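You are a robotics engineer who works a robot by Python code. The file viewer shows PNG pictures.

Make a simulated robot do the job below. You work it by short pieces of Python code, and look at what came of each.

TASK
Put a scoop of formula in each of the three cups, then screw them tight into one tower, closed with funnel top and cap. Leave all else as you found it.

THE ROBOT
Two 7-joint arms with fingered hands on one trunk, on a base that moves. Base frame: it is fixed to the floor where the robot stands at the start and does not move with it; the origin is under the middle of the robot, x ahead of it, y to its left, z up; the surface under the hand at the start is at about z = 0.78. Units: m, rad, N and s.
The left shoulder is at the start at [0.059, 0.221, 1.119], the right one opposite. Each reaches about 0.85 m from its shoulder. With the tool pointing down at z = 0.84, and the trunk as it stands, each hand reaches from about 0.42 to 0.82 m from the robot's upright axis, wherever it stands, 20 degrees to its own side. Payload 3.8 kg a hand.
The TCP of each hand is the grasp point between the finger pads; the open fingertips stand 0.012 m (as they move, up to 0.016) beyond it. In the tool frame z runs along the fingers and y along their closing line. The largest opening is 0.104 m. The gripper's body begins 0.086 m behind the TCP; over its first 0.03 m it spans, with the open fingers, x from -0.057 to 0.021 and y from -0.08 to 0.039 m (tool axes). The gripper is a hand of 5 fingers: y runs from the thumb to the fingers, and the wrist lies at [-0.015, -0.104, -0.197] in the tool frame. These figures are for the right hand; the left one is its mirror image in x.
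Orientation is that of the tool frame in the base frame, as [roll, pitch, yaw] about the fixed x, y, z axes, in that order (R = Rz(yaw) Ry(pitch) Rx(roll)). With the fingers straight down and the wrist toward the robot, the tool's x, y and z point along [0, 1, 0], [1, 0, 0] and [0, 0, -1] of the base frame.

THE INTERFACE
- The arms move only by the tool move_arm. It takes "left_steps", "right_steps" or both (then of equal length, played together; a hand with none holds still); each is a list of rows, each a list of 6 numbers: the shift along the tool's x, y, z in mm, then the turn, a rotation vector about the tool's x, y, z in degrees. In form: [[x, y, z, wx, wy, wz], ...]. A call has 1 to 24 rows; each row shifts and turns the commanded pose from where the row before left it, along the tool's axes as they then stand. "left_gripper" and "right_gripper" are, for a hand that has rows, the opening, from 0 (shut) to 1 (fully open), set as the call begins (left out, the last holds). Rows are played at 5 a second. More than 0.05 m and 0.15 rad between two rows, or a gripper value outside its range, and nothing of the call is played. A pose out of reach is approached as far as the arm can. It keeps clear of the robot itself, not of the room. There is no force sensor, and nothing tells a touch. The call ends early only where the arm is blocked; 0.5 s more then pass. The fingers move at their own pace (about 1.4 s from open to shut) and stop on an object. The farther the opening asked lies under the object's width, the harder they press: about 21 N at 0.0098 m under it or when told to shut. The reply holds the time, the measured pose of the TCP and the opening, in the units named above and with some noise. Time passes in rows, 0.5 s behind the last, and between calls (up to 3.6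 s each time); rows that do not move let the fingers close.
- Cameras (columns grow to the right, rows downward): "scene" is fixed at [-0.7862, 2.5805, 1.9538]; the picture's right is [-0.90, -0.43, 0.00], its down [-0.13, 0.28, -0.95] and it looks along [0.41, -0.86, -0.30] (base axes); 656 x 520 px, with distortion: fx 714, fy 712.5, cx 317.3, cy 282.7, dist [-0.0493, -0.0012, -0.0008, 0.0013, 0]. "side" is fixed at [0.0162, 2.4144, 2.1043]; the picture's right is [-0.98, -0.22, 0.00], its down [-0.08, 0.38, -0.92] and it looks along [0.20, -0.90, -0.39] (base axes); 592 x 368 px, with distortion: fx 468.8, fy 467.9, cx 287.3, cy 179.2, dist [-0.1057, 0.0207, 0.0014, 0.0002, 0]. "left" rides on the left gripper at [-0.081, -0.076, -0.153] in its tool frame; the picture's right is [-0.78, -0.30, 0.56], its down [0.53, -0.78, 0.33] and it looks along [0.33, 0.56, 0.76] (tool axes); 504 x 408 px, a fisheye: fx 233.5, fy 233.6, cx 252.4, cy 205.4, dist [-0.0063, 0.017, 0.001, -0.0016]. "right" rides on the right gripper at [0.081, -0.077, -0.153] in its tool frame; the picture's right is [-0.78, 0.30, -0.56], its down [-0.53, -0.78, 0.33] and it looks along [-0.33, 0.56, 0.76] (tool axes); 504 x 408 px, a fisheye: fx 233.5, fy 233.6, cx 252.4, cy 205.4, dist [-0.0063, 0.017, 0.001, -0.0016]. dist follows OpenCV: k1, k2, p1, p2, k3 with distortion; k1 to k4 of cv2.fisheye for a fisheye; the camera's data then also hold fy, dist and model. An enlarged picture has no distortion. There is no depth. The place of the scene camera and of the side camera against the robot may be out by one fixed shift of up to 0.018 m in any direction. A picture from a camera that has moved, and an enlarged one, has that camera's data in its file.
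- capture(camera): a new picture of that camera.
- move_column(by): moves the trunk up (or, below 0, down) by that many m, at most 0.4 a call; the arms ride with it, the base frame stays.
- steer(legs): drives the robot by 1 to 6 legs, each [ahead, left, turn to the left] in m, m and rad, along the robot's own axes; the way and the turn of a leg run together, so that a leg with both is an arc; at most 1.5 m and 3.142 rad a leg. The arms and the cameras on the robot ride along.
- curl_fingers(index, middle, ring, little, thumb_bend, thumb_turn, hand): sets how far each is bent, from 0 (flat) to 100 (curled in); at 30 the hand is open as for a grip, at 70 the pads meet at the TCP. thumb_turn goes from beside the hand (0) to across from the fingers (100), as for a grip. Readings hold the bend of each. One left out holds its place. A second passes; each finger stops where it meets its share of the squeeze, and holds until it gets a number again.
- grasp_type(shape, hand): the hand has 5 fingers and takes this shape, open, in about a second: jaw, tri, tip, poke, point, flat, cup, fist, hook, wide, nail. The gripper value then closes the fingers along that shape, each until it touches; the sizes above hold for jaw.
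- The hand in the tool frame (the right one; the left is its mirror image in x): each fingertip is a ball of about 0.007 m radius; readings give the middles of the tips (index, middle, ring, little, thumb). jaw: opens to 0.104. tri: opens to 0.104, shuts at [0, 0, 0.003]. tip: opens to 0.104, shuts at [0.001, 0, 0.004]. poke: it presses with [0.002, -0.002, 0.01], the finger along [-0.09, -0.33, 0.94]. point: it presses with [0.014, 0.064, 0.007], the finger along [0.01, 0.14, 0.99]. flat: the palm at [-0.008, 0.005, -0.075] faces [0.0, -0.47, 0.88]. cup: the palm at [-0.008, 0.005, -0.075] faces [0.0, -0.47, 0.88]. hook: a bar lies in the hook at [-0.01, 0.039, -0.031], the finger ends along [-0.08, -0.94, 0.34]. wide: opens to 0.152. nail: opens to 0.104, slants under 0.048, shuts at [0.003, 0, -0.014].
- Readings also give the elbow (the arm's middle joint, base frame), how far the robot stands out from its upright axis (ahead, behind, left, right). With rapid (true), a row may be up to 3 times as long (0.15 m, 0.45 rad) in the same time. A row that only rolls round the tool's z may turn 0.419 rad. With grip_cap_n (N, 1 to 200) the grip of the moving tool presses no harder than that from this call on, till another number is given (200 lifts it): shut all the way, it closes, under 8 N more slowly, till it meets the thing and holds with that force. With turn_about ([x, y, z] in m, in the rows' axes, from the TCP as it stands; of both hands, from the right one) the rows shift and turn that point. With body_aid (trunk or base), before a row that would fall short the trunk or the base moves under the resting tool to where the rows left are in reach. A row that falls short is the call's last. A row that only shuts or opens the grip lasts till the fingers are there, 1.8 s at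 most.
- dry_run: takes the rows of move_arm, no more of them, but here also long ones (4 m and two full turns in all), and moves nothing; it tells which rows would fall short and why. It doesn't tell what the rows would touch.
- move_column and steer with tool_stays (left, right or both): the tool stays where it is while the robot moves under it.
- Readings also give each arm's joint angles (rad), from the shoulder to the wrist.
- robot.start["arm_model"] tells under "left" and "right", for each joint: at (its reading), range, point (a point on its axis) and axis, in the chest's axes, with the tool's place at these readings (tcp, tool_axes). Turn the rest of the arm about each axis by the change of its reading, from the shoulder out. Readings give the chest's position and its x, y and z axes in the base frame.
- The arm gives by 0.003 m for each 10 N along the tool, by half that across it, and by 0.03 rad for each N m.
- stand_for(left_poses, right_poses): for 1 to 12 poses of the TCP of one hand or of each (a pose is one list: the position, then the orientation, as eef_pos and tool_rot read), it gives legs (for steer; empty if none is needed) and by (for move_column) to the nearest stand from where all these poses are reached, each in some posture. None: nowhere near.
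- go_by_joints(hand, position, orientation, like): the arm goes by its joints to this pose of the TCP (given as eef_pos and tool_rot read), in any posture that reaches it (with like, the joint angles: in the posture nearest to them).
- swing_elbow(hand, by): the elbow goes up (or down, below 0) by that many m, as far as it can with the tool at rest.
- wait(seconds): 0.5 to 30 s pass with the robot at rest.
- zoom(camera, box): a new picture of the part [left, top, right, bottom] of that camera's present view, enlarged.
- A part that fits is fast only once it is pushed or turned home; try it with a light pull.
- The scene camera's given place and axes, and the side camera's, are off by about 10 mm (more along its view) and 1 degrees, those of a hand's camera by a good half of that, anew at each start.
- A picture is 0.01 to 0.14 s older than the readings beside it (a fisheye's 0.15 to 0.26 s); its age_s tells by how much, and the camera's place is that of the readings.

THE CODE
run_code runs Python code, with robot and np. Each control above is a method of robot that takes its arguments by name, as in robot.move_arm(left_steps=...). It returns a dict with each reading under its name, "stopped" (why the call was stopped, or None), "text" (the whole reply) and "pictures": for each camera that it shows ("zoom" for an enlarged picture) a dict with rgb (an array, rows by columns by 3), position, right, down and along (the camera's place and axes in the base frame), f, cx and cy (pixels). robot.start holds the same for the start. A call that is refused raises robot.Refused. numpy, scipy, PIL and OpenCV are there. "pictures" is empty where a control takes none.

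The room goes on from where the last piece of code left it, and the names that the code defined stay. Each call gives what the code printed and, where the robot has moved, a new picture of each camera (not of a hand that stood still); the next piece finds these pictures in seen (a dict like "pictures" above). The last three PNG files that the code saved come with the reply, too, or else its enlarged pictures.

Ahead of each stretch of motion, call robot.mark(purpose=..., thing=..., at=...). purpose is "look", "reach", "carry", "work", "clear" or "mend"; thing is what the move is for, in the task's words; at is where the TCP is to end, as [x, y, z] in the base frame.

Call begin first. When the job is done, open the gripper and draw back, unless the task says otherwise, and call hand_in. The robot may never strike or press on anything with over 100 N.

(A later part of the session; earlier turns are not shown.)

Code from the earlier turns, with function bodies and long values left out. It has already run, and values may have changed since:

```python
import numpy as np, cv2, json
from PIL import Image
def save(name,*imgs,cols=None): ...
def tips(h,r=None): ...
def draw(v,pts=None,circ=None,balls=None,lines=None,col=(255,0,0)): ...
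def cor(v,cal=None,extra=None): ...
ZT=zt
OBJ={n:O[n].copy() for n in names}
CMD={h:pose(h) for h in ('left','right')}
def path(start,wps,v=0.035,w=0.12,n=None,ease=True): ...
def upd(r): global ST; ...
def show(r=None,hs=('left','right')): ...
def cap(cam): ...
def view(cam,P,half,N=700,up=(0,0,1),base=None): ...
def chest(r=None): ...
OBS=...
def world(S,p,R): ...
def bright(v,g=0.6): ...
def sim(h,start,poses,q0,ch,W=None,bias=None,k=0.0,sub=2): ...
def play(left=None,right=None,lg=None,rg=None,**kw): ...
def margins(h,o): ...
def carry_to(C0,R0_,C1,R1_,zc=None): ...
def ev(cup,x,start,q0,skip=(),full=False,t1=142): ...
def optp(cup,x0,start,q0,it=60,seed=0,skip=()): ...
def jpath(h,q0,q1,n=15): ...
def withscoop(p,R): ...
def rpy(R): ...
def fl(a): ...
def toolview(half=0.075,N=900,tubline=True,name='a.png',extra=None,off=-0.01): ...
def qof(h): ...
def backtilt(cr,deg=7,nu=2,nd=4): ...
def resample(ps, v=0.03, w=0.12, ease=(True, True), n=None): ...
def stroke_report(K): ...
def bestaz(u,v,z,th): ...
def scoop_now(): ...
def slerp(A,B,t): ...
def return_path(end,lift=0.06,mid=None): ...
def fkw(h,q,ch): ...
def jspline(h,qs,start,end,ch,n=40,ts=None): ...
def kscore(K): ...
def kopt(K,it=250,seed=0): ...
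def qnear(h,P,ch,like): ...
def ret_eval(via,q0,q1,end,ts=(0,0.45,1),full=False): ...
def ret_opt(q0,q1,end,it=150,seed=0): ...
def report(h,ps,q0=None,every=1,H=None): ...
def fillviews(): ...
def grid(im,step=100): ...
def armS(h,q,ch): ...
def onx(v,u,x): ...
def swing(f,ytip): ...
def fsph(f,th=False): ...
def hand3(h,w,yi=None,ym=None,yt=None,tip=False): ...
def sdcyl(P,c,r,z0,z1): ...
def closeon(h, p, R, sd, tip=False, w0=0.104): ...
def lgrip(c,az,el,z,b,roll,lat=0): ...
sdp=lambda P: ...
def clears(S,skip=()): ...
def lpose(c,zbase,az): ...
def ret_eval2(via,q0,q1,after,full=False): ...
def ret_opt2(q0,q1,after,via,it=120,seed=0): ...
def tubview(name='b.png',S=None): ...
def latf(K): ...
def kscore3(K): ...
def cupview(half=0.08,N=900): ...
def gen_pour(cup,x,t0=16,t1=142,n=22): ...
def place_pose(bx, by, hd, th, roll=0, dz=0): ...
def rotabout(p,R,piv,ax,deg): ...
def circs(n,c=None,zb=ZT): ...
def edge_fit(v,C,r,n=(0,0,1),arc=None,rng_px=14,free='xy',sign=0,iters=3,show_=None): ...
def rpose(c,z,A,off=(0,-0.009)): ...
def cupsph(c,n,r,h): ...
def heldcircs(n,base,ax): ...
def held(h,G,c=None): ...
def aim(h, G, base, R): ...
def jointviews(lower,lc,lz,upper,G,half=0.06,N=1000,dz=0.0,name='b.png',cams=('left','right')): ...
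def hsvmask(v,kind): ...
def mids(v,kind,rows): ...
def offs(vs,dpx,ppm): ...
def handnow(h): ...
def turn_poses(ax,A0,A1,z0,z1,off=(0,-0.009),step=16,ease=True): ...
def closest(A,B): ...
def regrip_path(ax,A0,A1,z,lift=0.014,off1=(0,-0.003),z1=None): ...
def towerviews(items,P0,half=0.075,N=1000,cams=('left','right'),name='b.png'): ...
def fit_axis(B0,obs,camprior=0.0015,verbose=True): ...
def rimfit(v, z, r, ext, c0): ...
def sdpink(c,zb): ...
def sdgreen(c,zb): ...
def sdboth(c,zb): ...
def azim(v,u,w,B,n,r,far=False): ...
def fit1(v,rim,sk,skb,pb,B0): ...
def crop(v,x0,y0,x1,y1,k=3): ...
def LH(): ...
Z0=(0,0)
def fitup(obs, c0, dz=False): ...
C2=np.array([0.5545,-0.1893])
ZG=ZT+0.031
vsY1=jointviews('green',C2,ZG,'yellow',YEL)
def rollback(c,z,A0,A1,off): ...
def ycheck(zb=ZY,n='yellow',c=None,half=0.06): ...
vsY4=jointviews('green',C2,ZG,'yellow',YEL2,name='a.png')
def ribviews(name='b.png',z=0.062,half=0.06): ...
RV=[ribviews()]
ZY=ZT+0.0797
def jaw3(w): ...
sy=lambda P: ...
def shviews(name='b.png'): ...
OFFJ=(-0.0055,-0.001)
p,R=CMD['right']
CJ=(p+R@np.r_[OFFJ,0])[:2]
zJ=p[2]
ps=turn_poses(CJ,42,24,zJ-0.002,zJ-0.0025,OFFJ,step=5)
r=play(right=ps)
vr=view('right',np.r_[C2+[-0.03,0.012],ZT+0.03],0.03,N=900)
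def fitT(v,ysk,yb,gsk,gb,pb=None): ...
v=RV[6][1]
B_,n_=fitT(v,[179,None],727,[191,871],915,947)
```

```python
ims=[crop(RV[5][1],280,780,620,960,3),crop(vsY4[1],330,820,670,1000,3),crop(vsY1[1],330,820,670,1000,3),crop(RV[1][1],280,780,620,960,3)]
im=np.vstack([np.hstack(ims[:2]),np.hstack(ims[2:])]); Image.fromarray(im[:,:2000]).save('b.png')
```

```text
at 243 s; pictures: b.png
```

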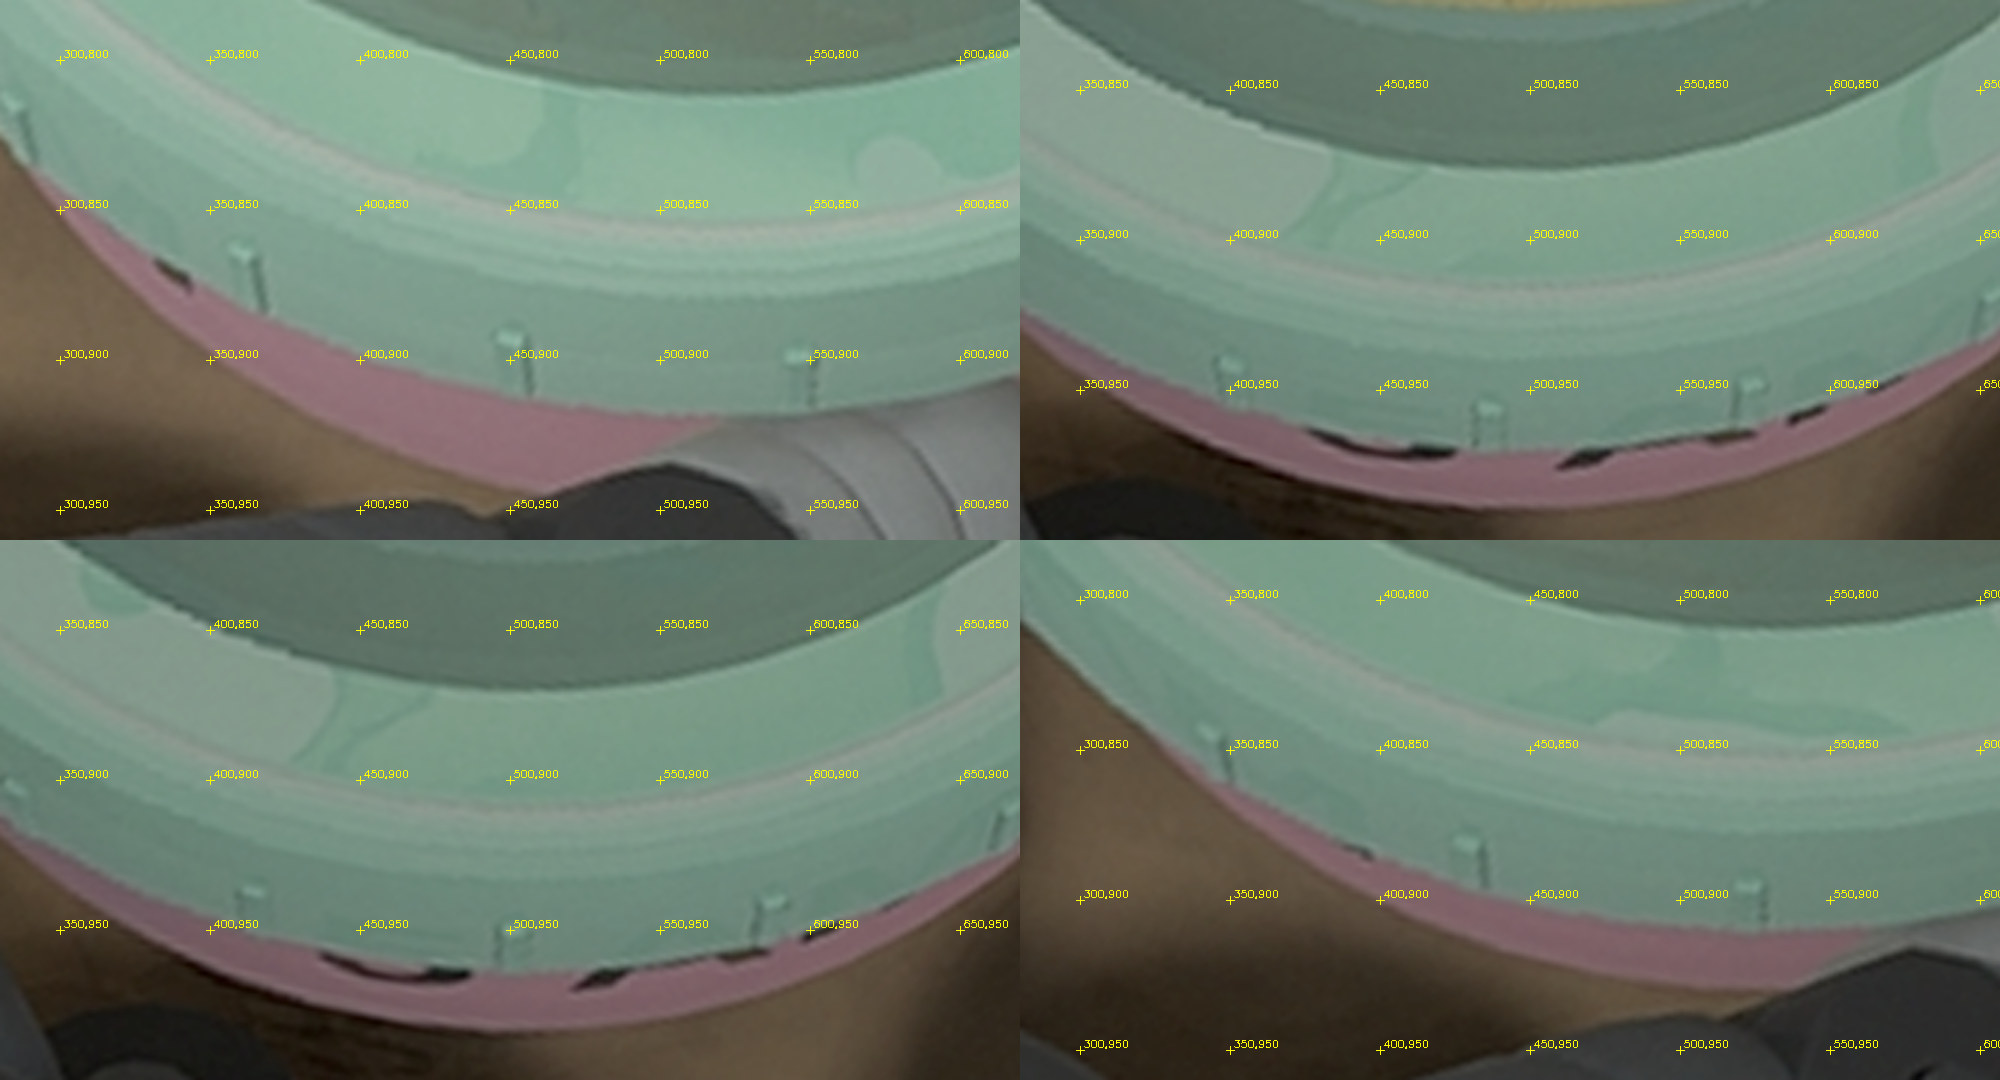

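```python
v=RV[5][1]; B_,n_=fitT(v,[162,None],737,[181,858],919,None); print(np.round(B_,4),np.round(np.degrees(n_[:2]),1))
print('pressed: ribs',[azim(v,*q,B_,n_,0.0445) for q in [(361,864),(450,893),(546,899)]],'M',azim(v,344,879,B_,n_,0.0388))
v=RV[1][1]; B_,n_=fitT(v,[173,None],756,[187,871],911,930); print(np.round(B_,4),np.round(np.degrees(n_[:2]),1))
print('431: ribs',[azim(v,*q,B_,n_,0.0445) for q in [(342,845),(429,881),(523,895)]],'M',azim(v,398,887,B_,n_,0.0388))
v=RV[6][1]; B_,n_=fitT(v,[179,None],727,[191,871],915,947)
print('twisted: ribs',[azim(v,*q,B_,n_,0.0445) for q in [(365,855),(454,886),(549,894)]],'M',azim(v,416.5,907,B_,n_,0.0388))
```

```text
[ 0.5573 -0.1921  0.7803] [-1.4  0. ]
pressed: ribs [(146.8, 40.9), (161.4, 40.9), (176.2, 40.9)] M (133.5, 2.8)
[ 0.5548 -0.1933  0.7813] [-0.5  0.1]
431: ribs [(132.5, 42.4), (147.4, 42.9), (162.0, 42.9)] M (136.3, 8.5)
twisted: ribs [(128.6, 41.8), (143.2, 41.9), (157.7, 42.0)] M (132.7, 9.6)
at 243 s; pictures: none, as the robot has not moved
```

```python
CT=np.array([0.556,-0.1915]); F=np.array(OBJ['funnel'][:2])
OBS['tower']=lambda P: np.minimum(np.minimum(sdcyl(P,CT,0.045,ZT,ZT+0.044),sdcyl(P,CT,0.040,ZT,ZY+0.012)),sdcyl(P,CT,0.032,ZT,ZY+0.063))
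L=LH(); q0=qof('right'); ch=chest()
for A in (-30,-10,10,30,40,50,60,70,80,90,100,110):
    a=rpose(F,ZT+0.0128,A,(-0.0025,-0.001)); ps=path(CMD['right'],[rpose(CT,0.95,24,Z0),rpose(F,0.95,A,Z0),a]); o=sim('right',None,ps,q0,ch)
    print(A,'jaw',clears(world(jaw3(0.088),*a),('table','funnel')),'tri',clears(world(hand3('right',0.088),*a),('table','funnel'))[:2],'L',closest(world(jaw3(0.088),*a),L)[0],'arm',clears(armS('right',o[-1,:7],ch))[:1],np.round(o[-1,:7],2),round(margins('right',o).min(),2))
vf=view('right',np.r_[F,ZT+0.02],0.05,N=700); vf2=view('scene',np.r_[F,ZT+0.02],0.2,N=700)
save('b.png',grid(draw(cor(bright(vf,0.8)),circ=circs('funnel'))),grid(bright(vf2,0.8)['rgb'].copy()))
```

```text
-30 jaw [('tower', -7), ('tub', 13), ('teat3', 14)] tri [('tower', -7), ('teat3', 12)] L 34 arm [('tower', 25)] [ 1.14  0.26 -1.6   1.32  0.48 -1.39  1.77] 0.34
-10 jaw [('teat3', 2), ('tower', 9), ('teat1', 26)] tri [('teat3', 1), ('tower', 9)] L 51 arm [('tower', 32)] [ 1.14  0.38 -1.62  1.43  0.46 -1.17  1.51] 0.54
10 jaw [('teat3', -6), ('tower', 9), ('teat1', 15)] tri [('teat3', -6), ('tower', 9)] L 70 arm [('tower', 53)] [ 1.14  0.48 -1.61  1.47  0.53 -0.92  1.17] 0.53
30 jaw [('teat3', -10), ('tower', 11), ('teat1', 17)] tri [('teat3', 6), ('tower', 11)] L 82 arm [('tub', 62)] [ 1.15  0.53 -1.61  1.44  0.77 -0.69  0.68] 0.53
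40 jaw [('teat3', -6), ('tower', 20), ('teat1', 22)] tri [('teat3', 16), ('tower', 20)] L 73 arm [('tub', 46)] [ 1.17  0.54 -1.61  1.4   0.99 -0.61  0.35] 0.53
50 jaw [('teat3', -4), ('tub', 24), ('teat1', 29)] tri [('tub', 24), ('teat3', 26)] L 63 arm [('tub', 30)] [ 1.18  0.53 -1.6   1.34  1.25 -0.58 -0.04] 0.54
60 jaw [('teat3', 4), ('tub', 10), ('teat1', 38)] tri [('tub', 10), ('teat3', 25)] L 54 arm [('tub', 14)] [ 1.16  0.51 -1.56  1.26  1.5  -0.63 -0.43] 0.53
70 jaw [('tub', -4), ('teat3', 15), ('tower', 43)] tri [('tub', -4), ('teat3', 24)] L 44 arm [('tub', -1)] [ 1.14  0.47 -1.5   1.16  1.68 -0.73 -0.77] 0.54
80 jaw [('tub', -14), ('teat3', 26), ('tower', 37)] tri [('tub', -14), ('teat3', 25)] L 35 arm [('tub', -11)] [ 1.14  0.41 -1.46  1.05  1.8  -0.85 -1.05] 0.53
90 jaw [('tub', -21), ('tower', 28), ('teat3', 38)] tri [('tub', -21), ('tower', 25)] L 28 arm [('tub', -14)] [ 1.15  0.34 -1.43  0.91  1.87 -0.99 -1.29] 0.54
100 jaw [('tub', -22), ('tower', 20), ('teat3', 49)] tri [('tub', -22), ('tower', 17)] L 22 arm [('tub', -14)] [ 1.16  0.25 -1.42  0.74  1.92 -1.13 -1.52] 0.39
110 jaw [('tub', -17), ('tower', 12), ('lid', 37)] tri [('tub', -17), ('tower', 10)] L 20 arm [('tub', -14)] [ 1.19  0.11 -1.42  0.49  1.95 -1.29 -1.76] 0.14
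at 243 s; pictures: b.png
```

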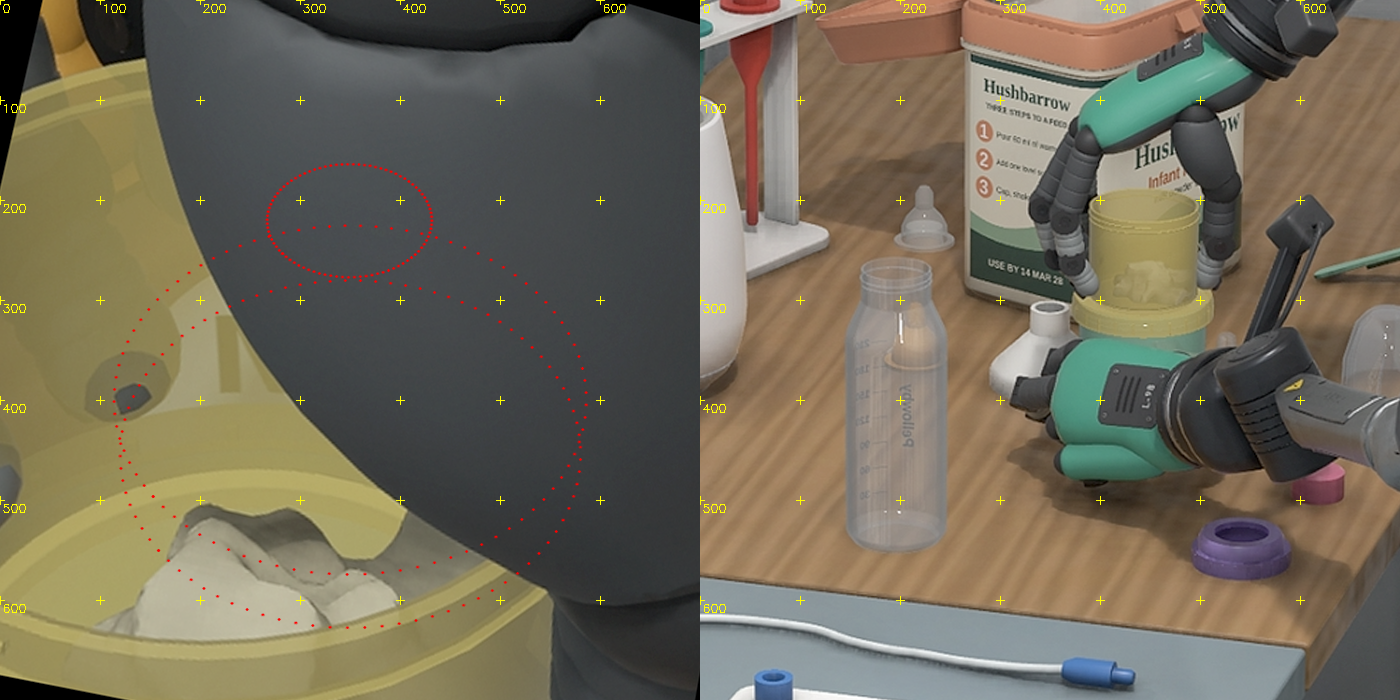

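```python
p,R=CMD['right']; OFFF=(0,-0.001)
pre=[(p+[0,0,0.006],R),(p+[0,0,0.0105],R),(p+[0,-0.001,0.012],R)]
ps=pre+path(pre[-1],[rpose(CT+[0,0.001],0.925,27,Z0),rpose(CT+[0.012,-0.008],0.95,32,Z0),rpose((CT+F)/2+[0.01,-0.008],0.952,42,Z0),rpose(F+[-0.003,0.002],0.915,47,Z0),rpose(F+[0.001,0.002],0.855,47,OFFF)],v=0.028,w=0.14)
o=sim('right',None,ps,qof('right'),ch)
for a,oo,m in zip(ps,o,margins('right',o)): W=world(jaw3(0.088),*a); print(np.round(a[0],3),clears(W),closest(W,L)[0],clears(armS('right',oo[:7],ch))[:1],round(m.min(),2))
```

```text
[ 0.554 -0.186  0.877] [('tower', 5), ('teat1', 77), ('funnel', 77)] 22 [('tower', 126)] 0.63
[ 0.554 -0.186  0.882] [('tower', 7), ('teat1', 80), ('funnel', 80)] 26 [('tower', 130)] 0.62
[ 0.554 -0.187  0.883] [('tower', 7), ('teat1', 80), ('funnel', 81)] 28 [('tower', 131)] 0.62
[ 0.554 -0.187  0.894] [('tower', 11), ('teat1', 87), ('funnel', 88)] 38 [('tower', 141)] 0.6
[ 0.555 -0.189  0.914] [('tower', 12), ('teat1', 102), ('funnel', 104)] 56 [('tower', 160)] 0.57
[ 0.56  -0.194  0.94 ] [('tower', 18), ('bottle', 119), ('teat1', 120)] 81 [('tower', 184)] 0.56
[ 0.575 -0.205  0.951] [('tower', 26), ('teat1', 124), ('bottle', 128)] 97 [('tower', 194)] 0.59
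[ 0.597 -0.222  0.952] [('tower', 35), ('tub', 119), ('teat1', 122)] 108 [('tub', 195)] 0.67
[ 0.616 -0.237  0.951] [('tower', 52), ('tub', 108), ('warmer', 119)] 118 [('tub', 176)] 0.75
[ 0.635 -0.252  0.934] [('tower', 67), ('tub', 83), ('warmer', 104)] 118 [('tub', 149)] 0.84
[ 0.644 -0.258  0.912] [('tub', 64), ('tower', 76), ('funnel', 86)] 108 [('tub', 122)] 0.92
[ 0.647 -0.258  0.888] [('tub', 48), ('funnel', 66), ('teat1', 70)] 95 [('tub', 100)] 0.96
[ 0.648 -0.257  0.867] [('tub', 35), ('funnel', 49), ('teat3', 50)] 84 [('tub', 81)] 0.99
[ 0.648 -0.257  0.855] [('tub', 31), ('teat3', 39), ('funnel', 41)] 79 [('tub', 72)] 0.98
at 243 s; pictures: none, as the robot has not moved
```

```python
robot.mark(purpose='reach',thing='funnel top',at=[0.647,-0.26,0.793])
r=play(right=ps,rg=0.86); show(r)
r=robot.grasp_type(shape='tri',hand='right'); upd(r); print(r['right_fingertips'],r['left_fingertips'])
```

```text
t 246.3 stopped None chest [0.0978, -0.2107, 1.2303]
left [ 0.5505 -0.1826  0.8019] err mm [-1.7 -1.7  0.4] deg [-0.1  0.3  0.2] w 0.0816 bend [35.0, 41.0, 100.0, 100.0, 40.0, 99.0] q [0.112, 0.693, -0.827, 1.798, -0.637, -0.262, 2.3] elbow [0.1773, 0.179, 0.9901]
right [ 0.6467 -0.2605  0.8566] err mm [-1.7 -3.6  1.6] deg [-0.2  0.2 -0.1] w 0.0888 bend [36.0, 36.0, 35.0, 39.0, 36.0, 98.0] q [1.267, 0.604, -1.567, 1.501, 1.196, -0.709, 0.133] elbow [0.3696, -0.5753, 1.1353]
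[[0.009, 0.0589, 0.0034], [-0.0085, 0.0576, 0.0041], [-0.0249, -0.0069, -0.0512], [-0.0371, -0.0092, -0.0567], [0.0, -0.0581, 0.0018]] [[-0.0077, 0.0513, 0.0051], [0.0094, 0.0442, 0.0051], [0.0258, -0.0036, -0.066], [0.0371, -0.0043, -0.0717], [-0.0001, -0.0412, 0.0036]]
at 247 s; pictures: scene, right, side
```

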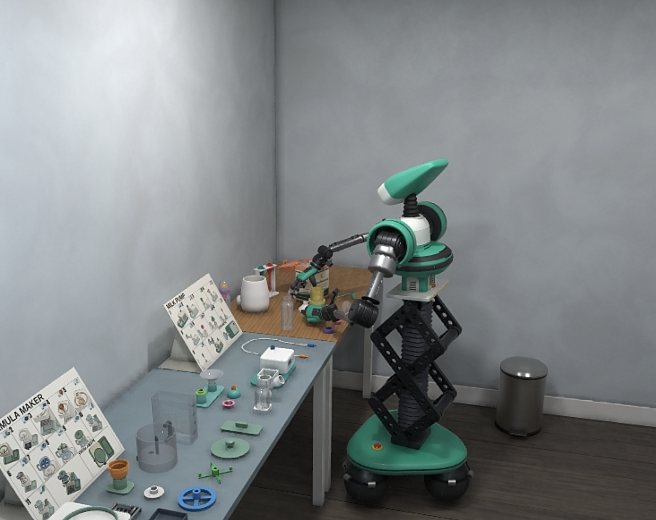

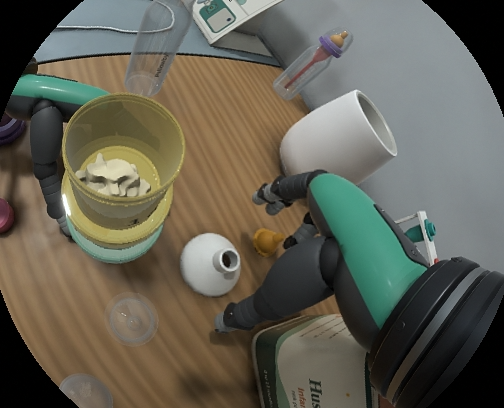

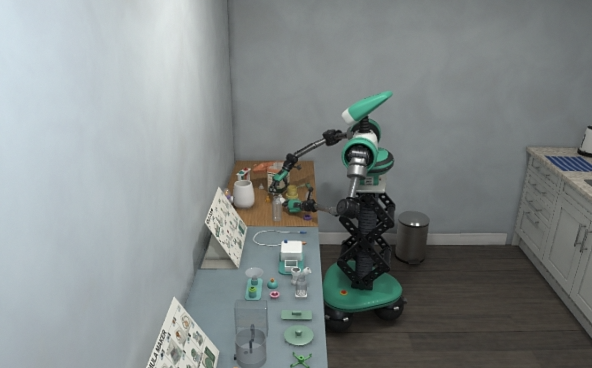

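```python
vf=view('right',np.r_[F,ZT+0.018],0.05,N=1000); vt=view('left',np.r_[CT,ZT+0.09],0.085,N=1000)
save('b.png',grid(draw(cor(bright(vt,0.8)),circ=circs('green',CT,ZG)+circs('yellow',CT,ZY))),grid(draw(cor(bright(vf,1.3)),circ=circs('funnel'))))
vf2=view('scene',np.r_[F,ZT+0.02],0.075,N=700); vf3=view('side',np.r_[F,ZT+0.02],0.1,N=700); save('a.png',grid(draw(cor(bright(vf2,1.0)),circ=circs('funnel'))),grid(bright(vf3,1.0)['rgb'].copy()))
```

```text
at 247 s; pictures: b.png, a.png
```

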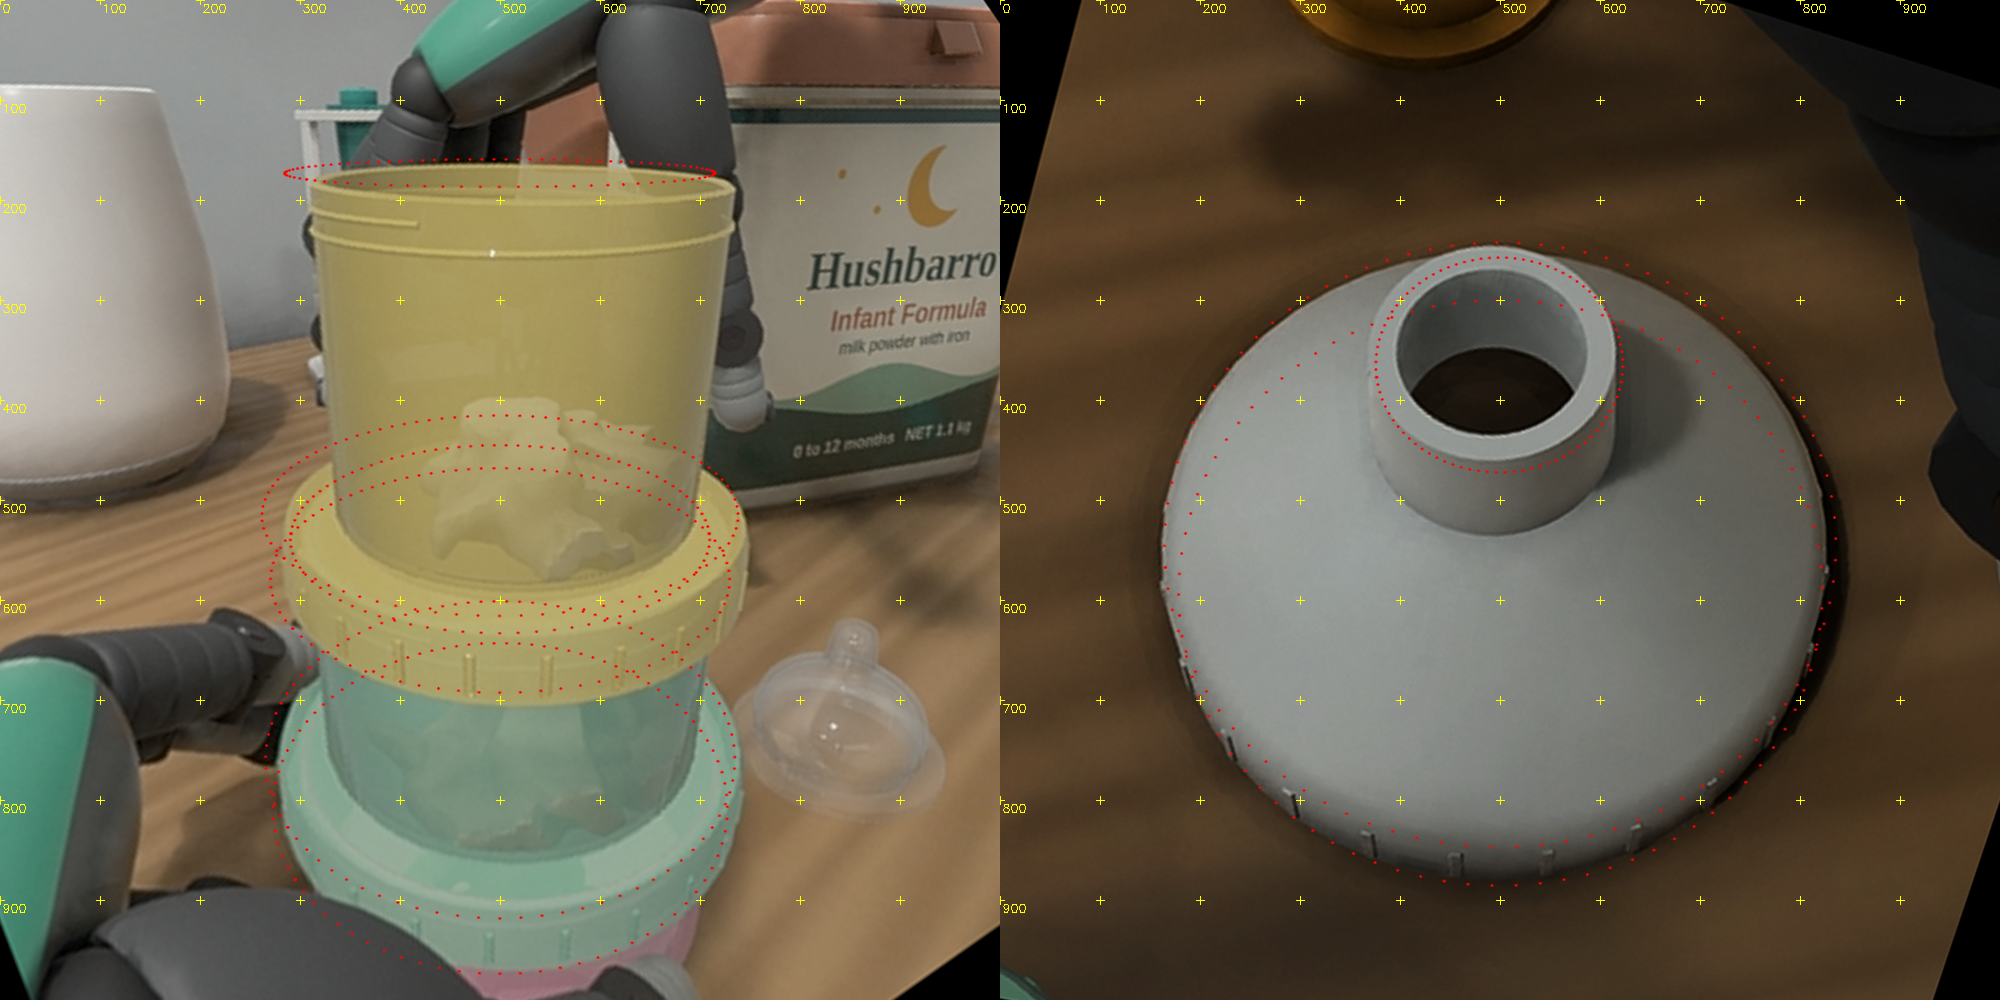

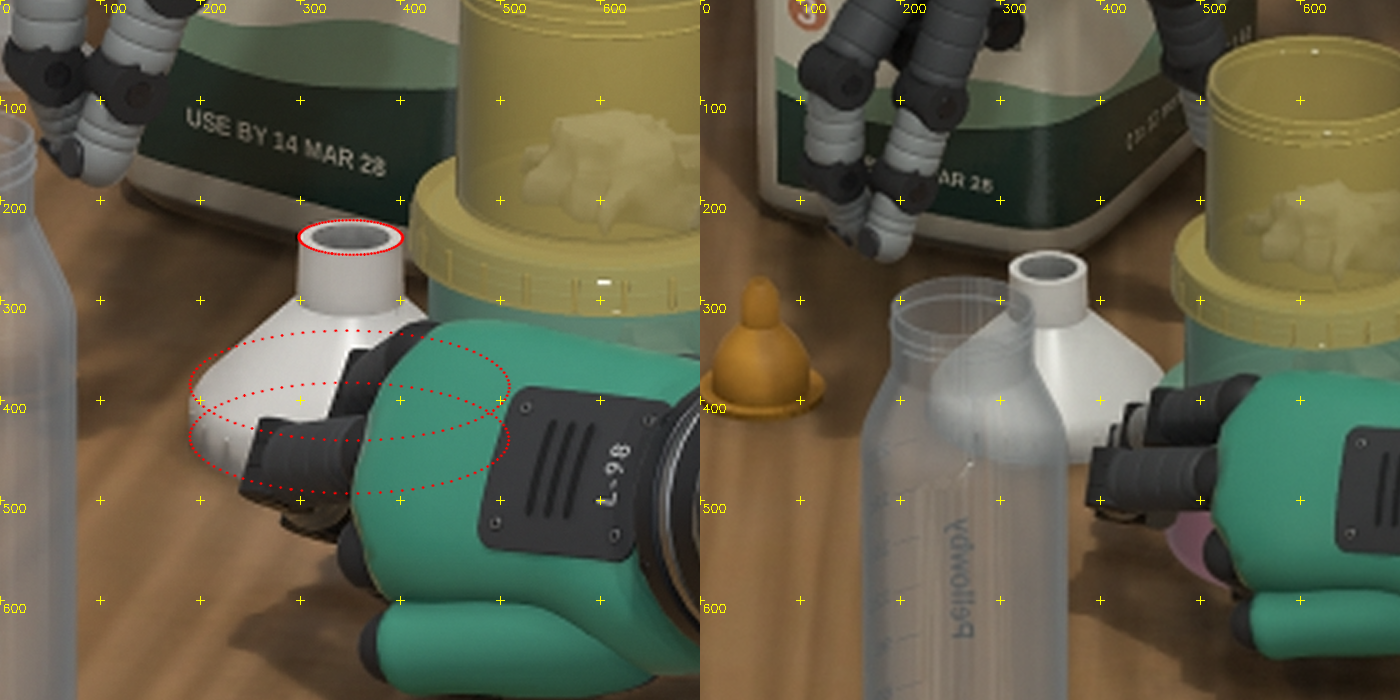

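```python
F=np.array([0.6466,-0.2591]); OBJ['funnel'][0:2]=list(F)
ps=path(CMD['right'],[rpose(F+[0.0012,0.0025],0.81,47,OFFF),rpose(F+[0.0012,0.0025],ZT+0.0118,47,OFFF)],v=0.018)
o=sim('right',None,ps,qof('right'),ch); print([clears(world(hand3('right',0.104),*a),('table',))[0] for a in ps])
r=play(right=ps,rg=0.82); show(r,('right',)); print(r['right_fingertips'])
def fviews(c,zb,name='b.png',cams=('scene','right'),half=0.06):
    T=tips('right')[[0,1,4]]; vs=[view(k,np.r_[c,zb+0.015],half,N=1000) for k in cams]
    save(name,*[grid(draw(cor(bright(v,0.9)),circ=circs('funnel',c,zb),balls=[(t,0.007) for t in T])) for v in vs]); return vs
vs=fviews(F,ZT)
```

```text
[('tub', 31), ('tub', 28), ('funnel', 23), ('funnel', 16), ('funnel', 11), ('funnel', 7)]
t 248.8 stopped None chest [0.0977, -0.2107, 1.2305]
right [ 0.6479 -0.2578  0.7933] err mm [-0.6 -1.9  1.5] deg [-0.3  0.3 -0.1] w 0.0852 bend [37.0, 37.0, 95.0, 96.0, 37.0, 98.0] q [1.18, 0.531, -1.607, 1.353, 1.176, -0.592, 0.082] elbow [0.3691, -0.5593, 1.1105]
[[0.0084, 0.0498, 0.005], [-0.0094, 0.0496, 0.0039], [-0.025, -0.0072, -0.0553], [-0.0371, -0.0082, -0.0613], [-0.0004, -0.0509, 0.0027]]
at 249 s; pictures: scene, right, side, b.png
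```

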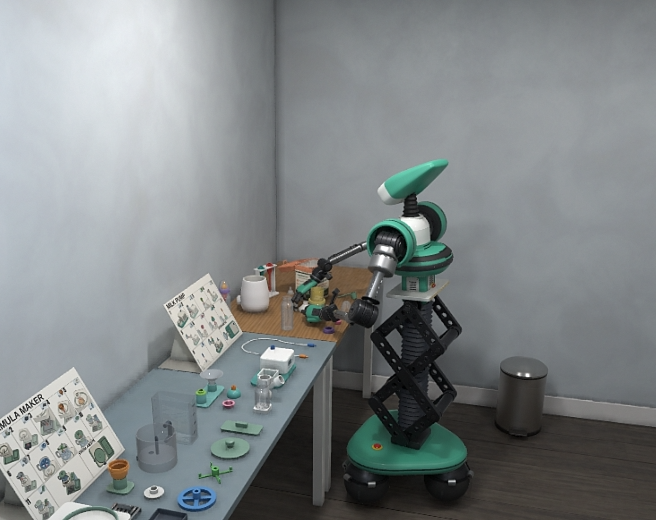

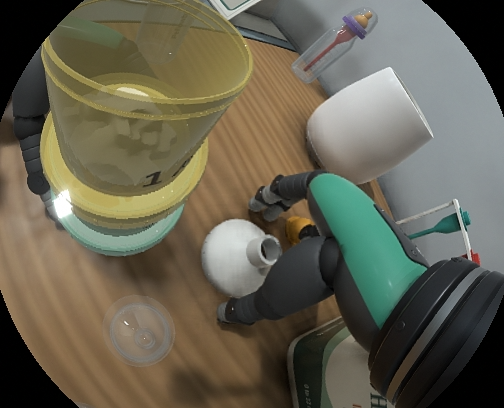

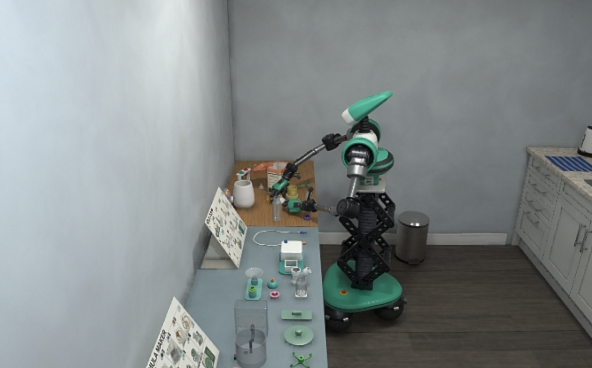

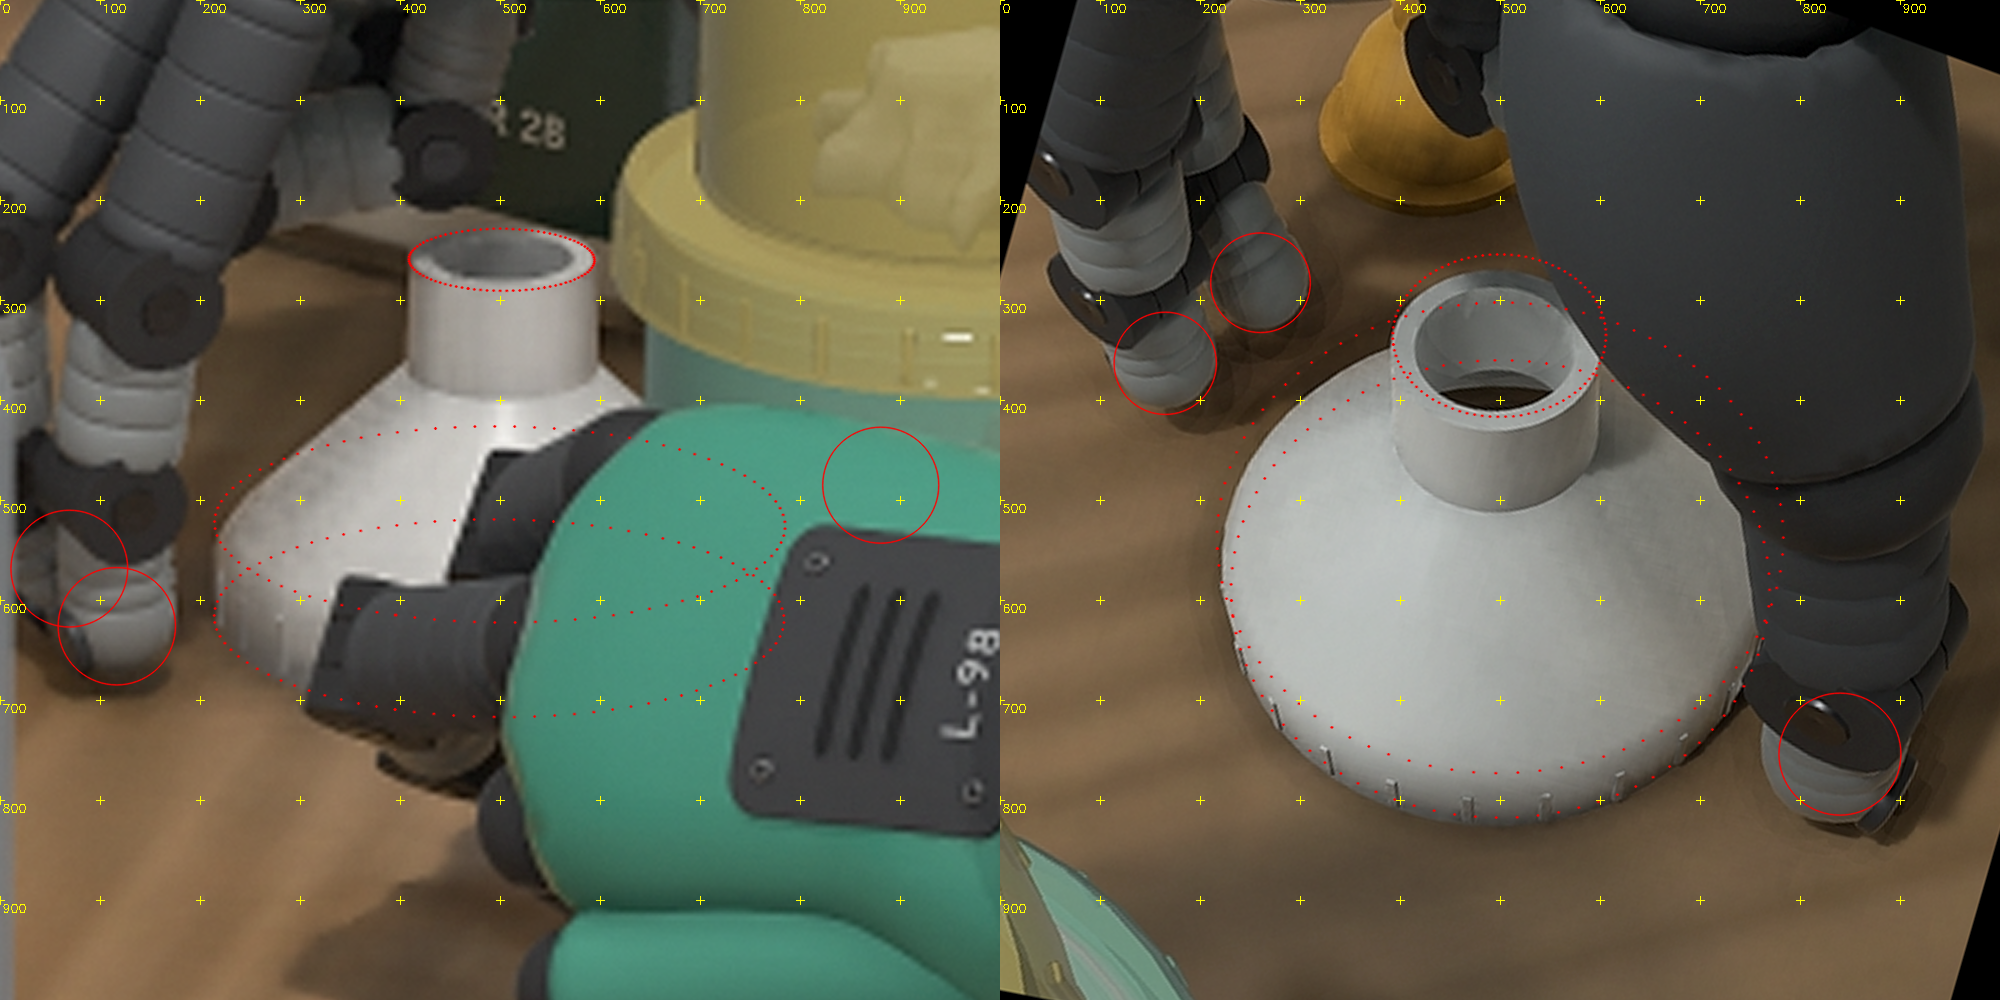

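```python
p,R=CMD['right']; p=p+[-0.0023,0,-0.0015]
r=play(right=[(p,R)]); show(r,('right',)); r=play(right=[(p,R)],rg=0.55); show(r,('right',)); print(r['right_fingertips'])
vs=fviews(F,ZT)
```

```text
t 249.5 stopped None chest [0.0977, -0.2107, 1.2306]
right [ 0.645  -0.2573  0.7914] err mm [-1.2 -1.4  1.1] deg [-0.3  0.1 -0.1] w 0.0852 bend [37.0, 37.0, 95.0, 96.0, 37.0, 98.0] q [1.175, 0.534, -1.609, 1.363, 1.162, -0.59, 0.094] elbow [0.3667, -0.5603, 1.1086]
t 250.6 stopped None chest [0.0977, -0.2107, 1.2305]
right [ 0.6443 -0.2583  0.7908] err mm [-1.9 -2.4  0.5] deg [-0.3  0.1 -0.1] w 0.06 bend [47.0, 46.0, 98.0, 99.0, 48.0, 100.0] q [1.175, 0.538, -1.609, 1.367, 1.161, -0.59, 0.096] elbow [0.3669, -0.5617, 1.1076]
[[0.0092, 0.0371, 0.0045], [-0.0092, 0.0381, 0.0039], [-0.0244, -0.0074, -0.06], [-0.0351, -0.0083, -0.066], [0.0012, -0.038, 0.0027]]
at 251 s; pictures: scene, right, side, b.png
```

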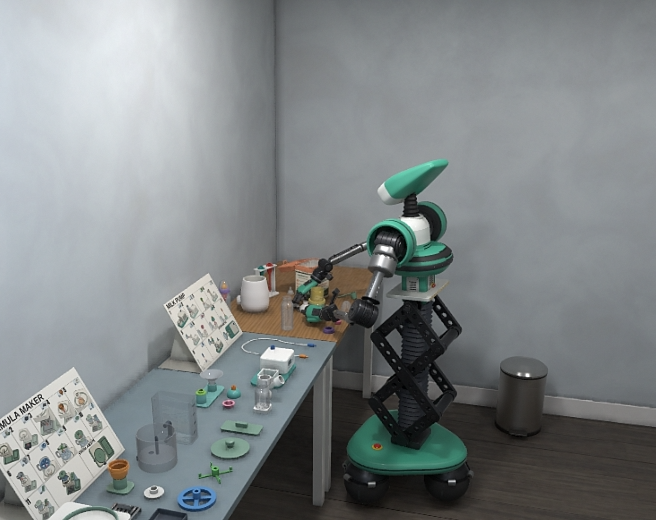

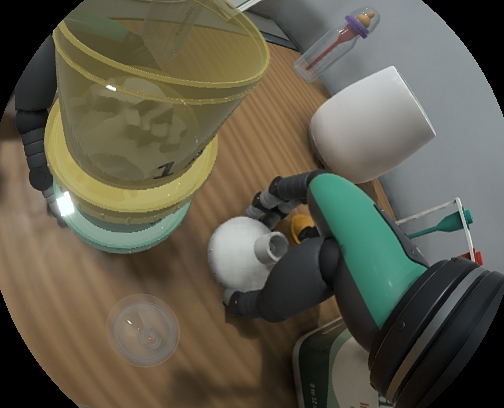

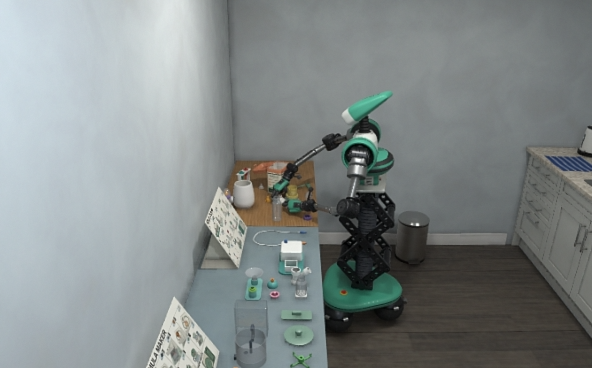

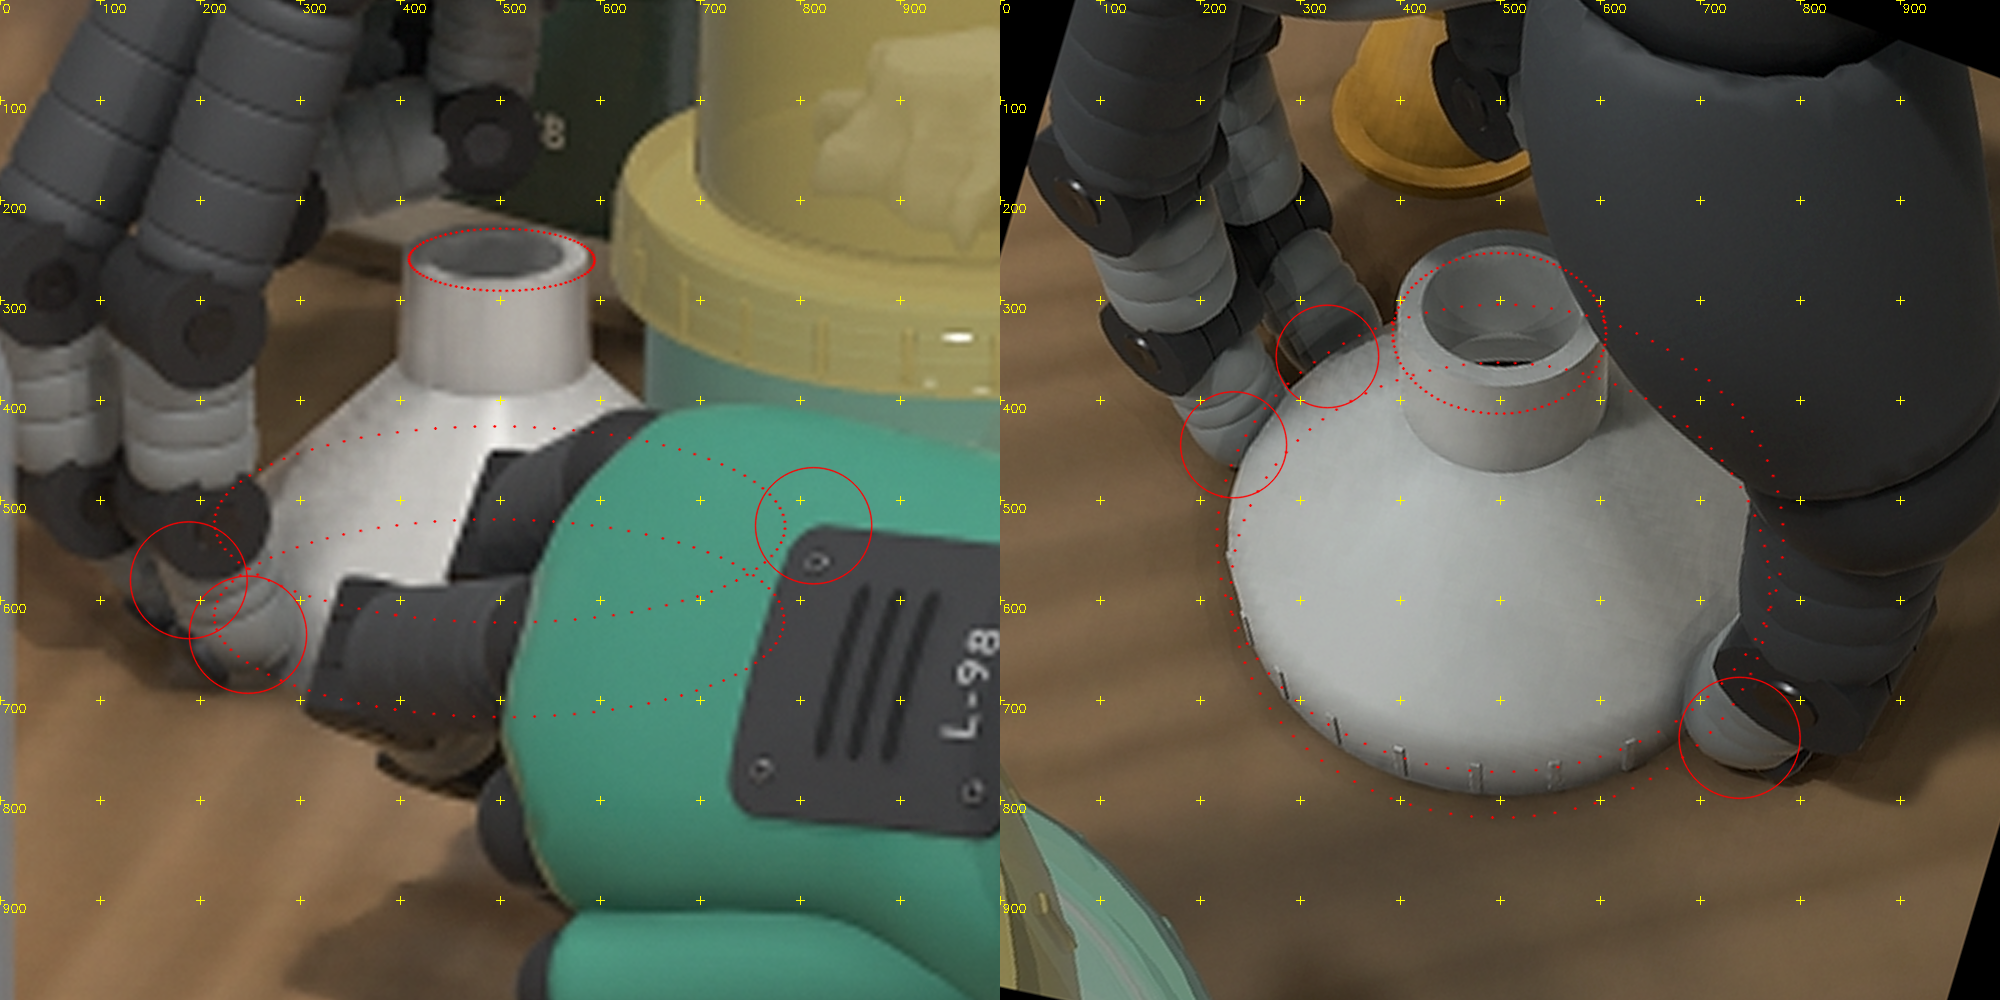

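```python
OBS.pop('funnel',None); FUN={'p':np.array([-0.0015,0.0003,0.0113]),'n':np.array([0,0,-1.])}; OFFF=(-0.0015,0.0003)
robot.mark(purpose='carry',thing='funnel top onto the yellow cup',at=[0.555,-0.194,0.928])
p,R=CMD['right']; r=play(right=[(p+[0,0,d],R) for d in (0.006,0.018,0.034)]); show(r,('right',)); print(r['right_fingertips'])
def heldviews(n,G,cams=('scene','right'),half=0.06,name='b.png',dz=0.015):
    cs={c:cap(c) for c in set(cams)|{'right'}}; gb,ga=held('right',G,cs['right']); vs=[view(c,gb+dz*ga,half,N=1000,base=cs[c]) for c in cams]
    save(name,*[grid(draw(cor(bright(v,0.9)),circ=heldcircs(n,gb,ga),col=(0,0,255))) for v in vs]); return vs
vs=heldviews('funnel',FUN)
```

```text
t 251.7 stopped None chest [0.0977, -0.2107, 1.2305]
right [ 0.6448 -0.2582  0.8247] err mm [-1.4 -2.3  0.4] deg [-0.3  0.1 -0.1] w 0.0605 bend [47.0, 46.0, 100.0, 100.0, 47.0, 99.0] q [1.216, 0.578, -1.583, 1.449, 1.162, -0.656, 0.126] elbow [0.3697, -0.5721, 1.122]
[[0.0092, 0.0371, 0.0045], [-0.0092, 0.0381, 0.0039], [-0.025, -0.0043, -0.0646], [-0.0367, -0.0066, -0.0703], [0.0005, -0.0388, 0.0032]]
at 252 s; pictures: scene, right, side, b.png
```

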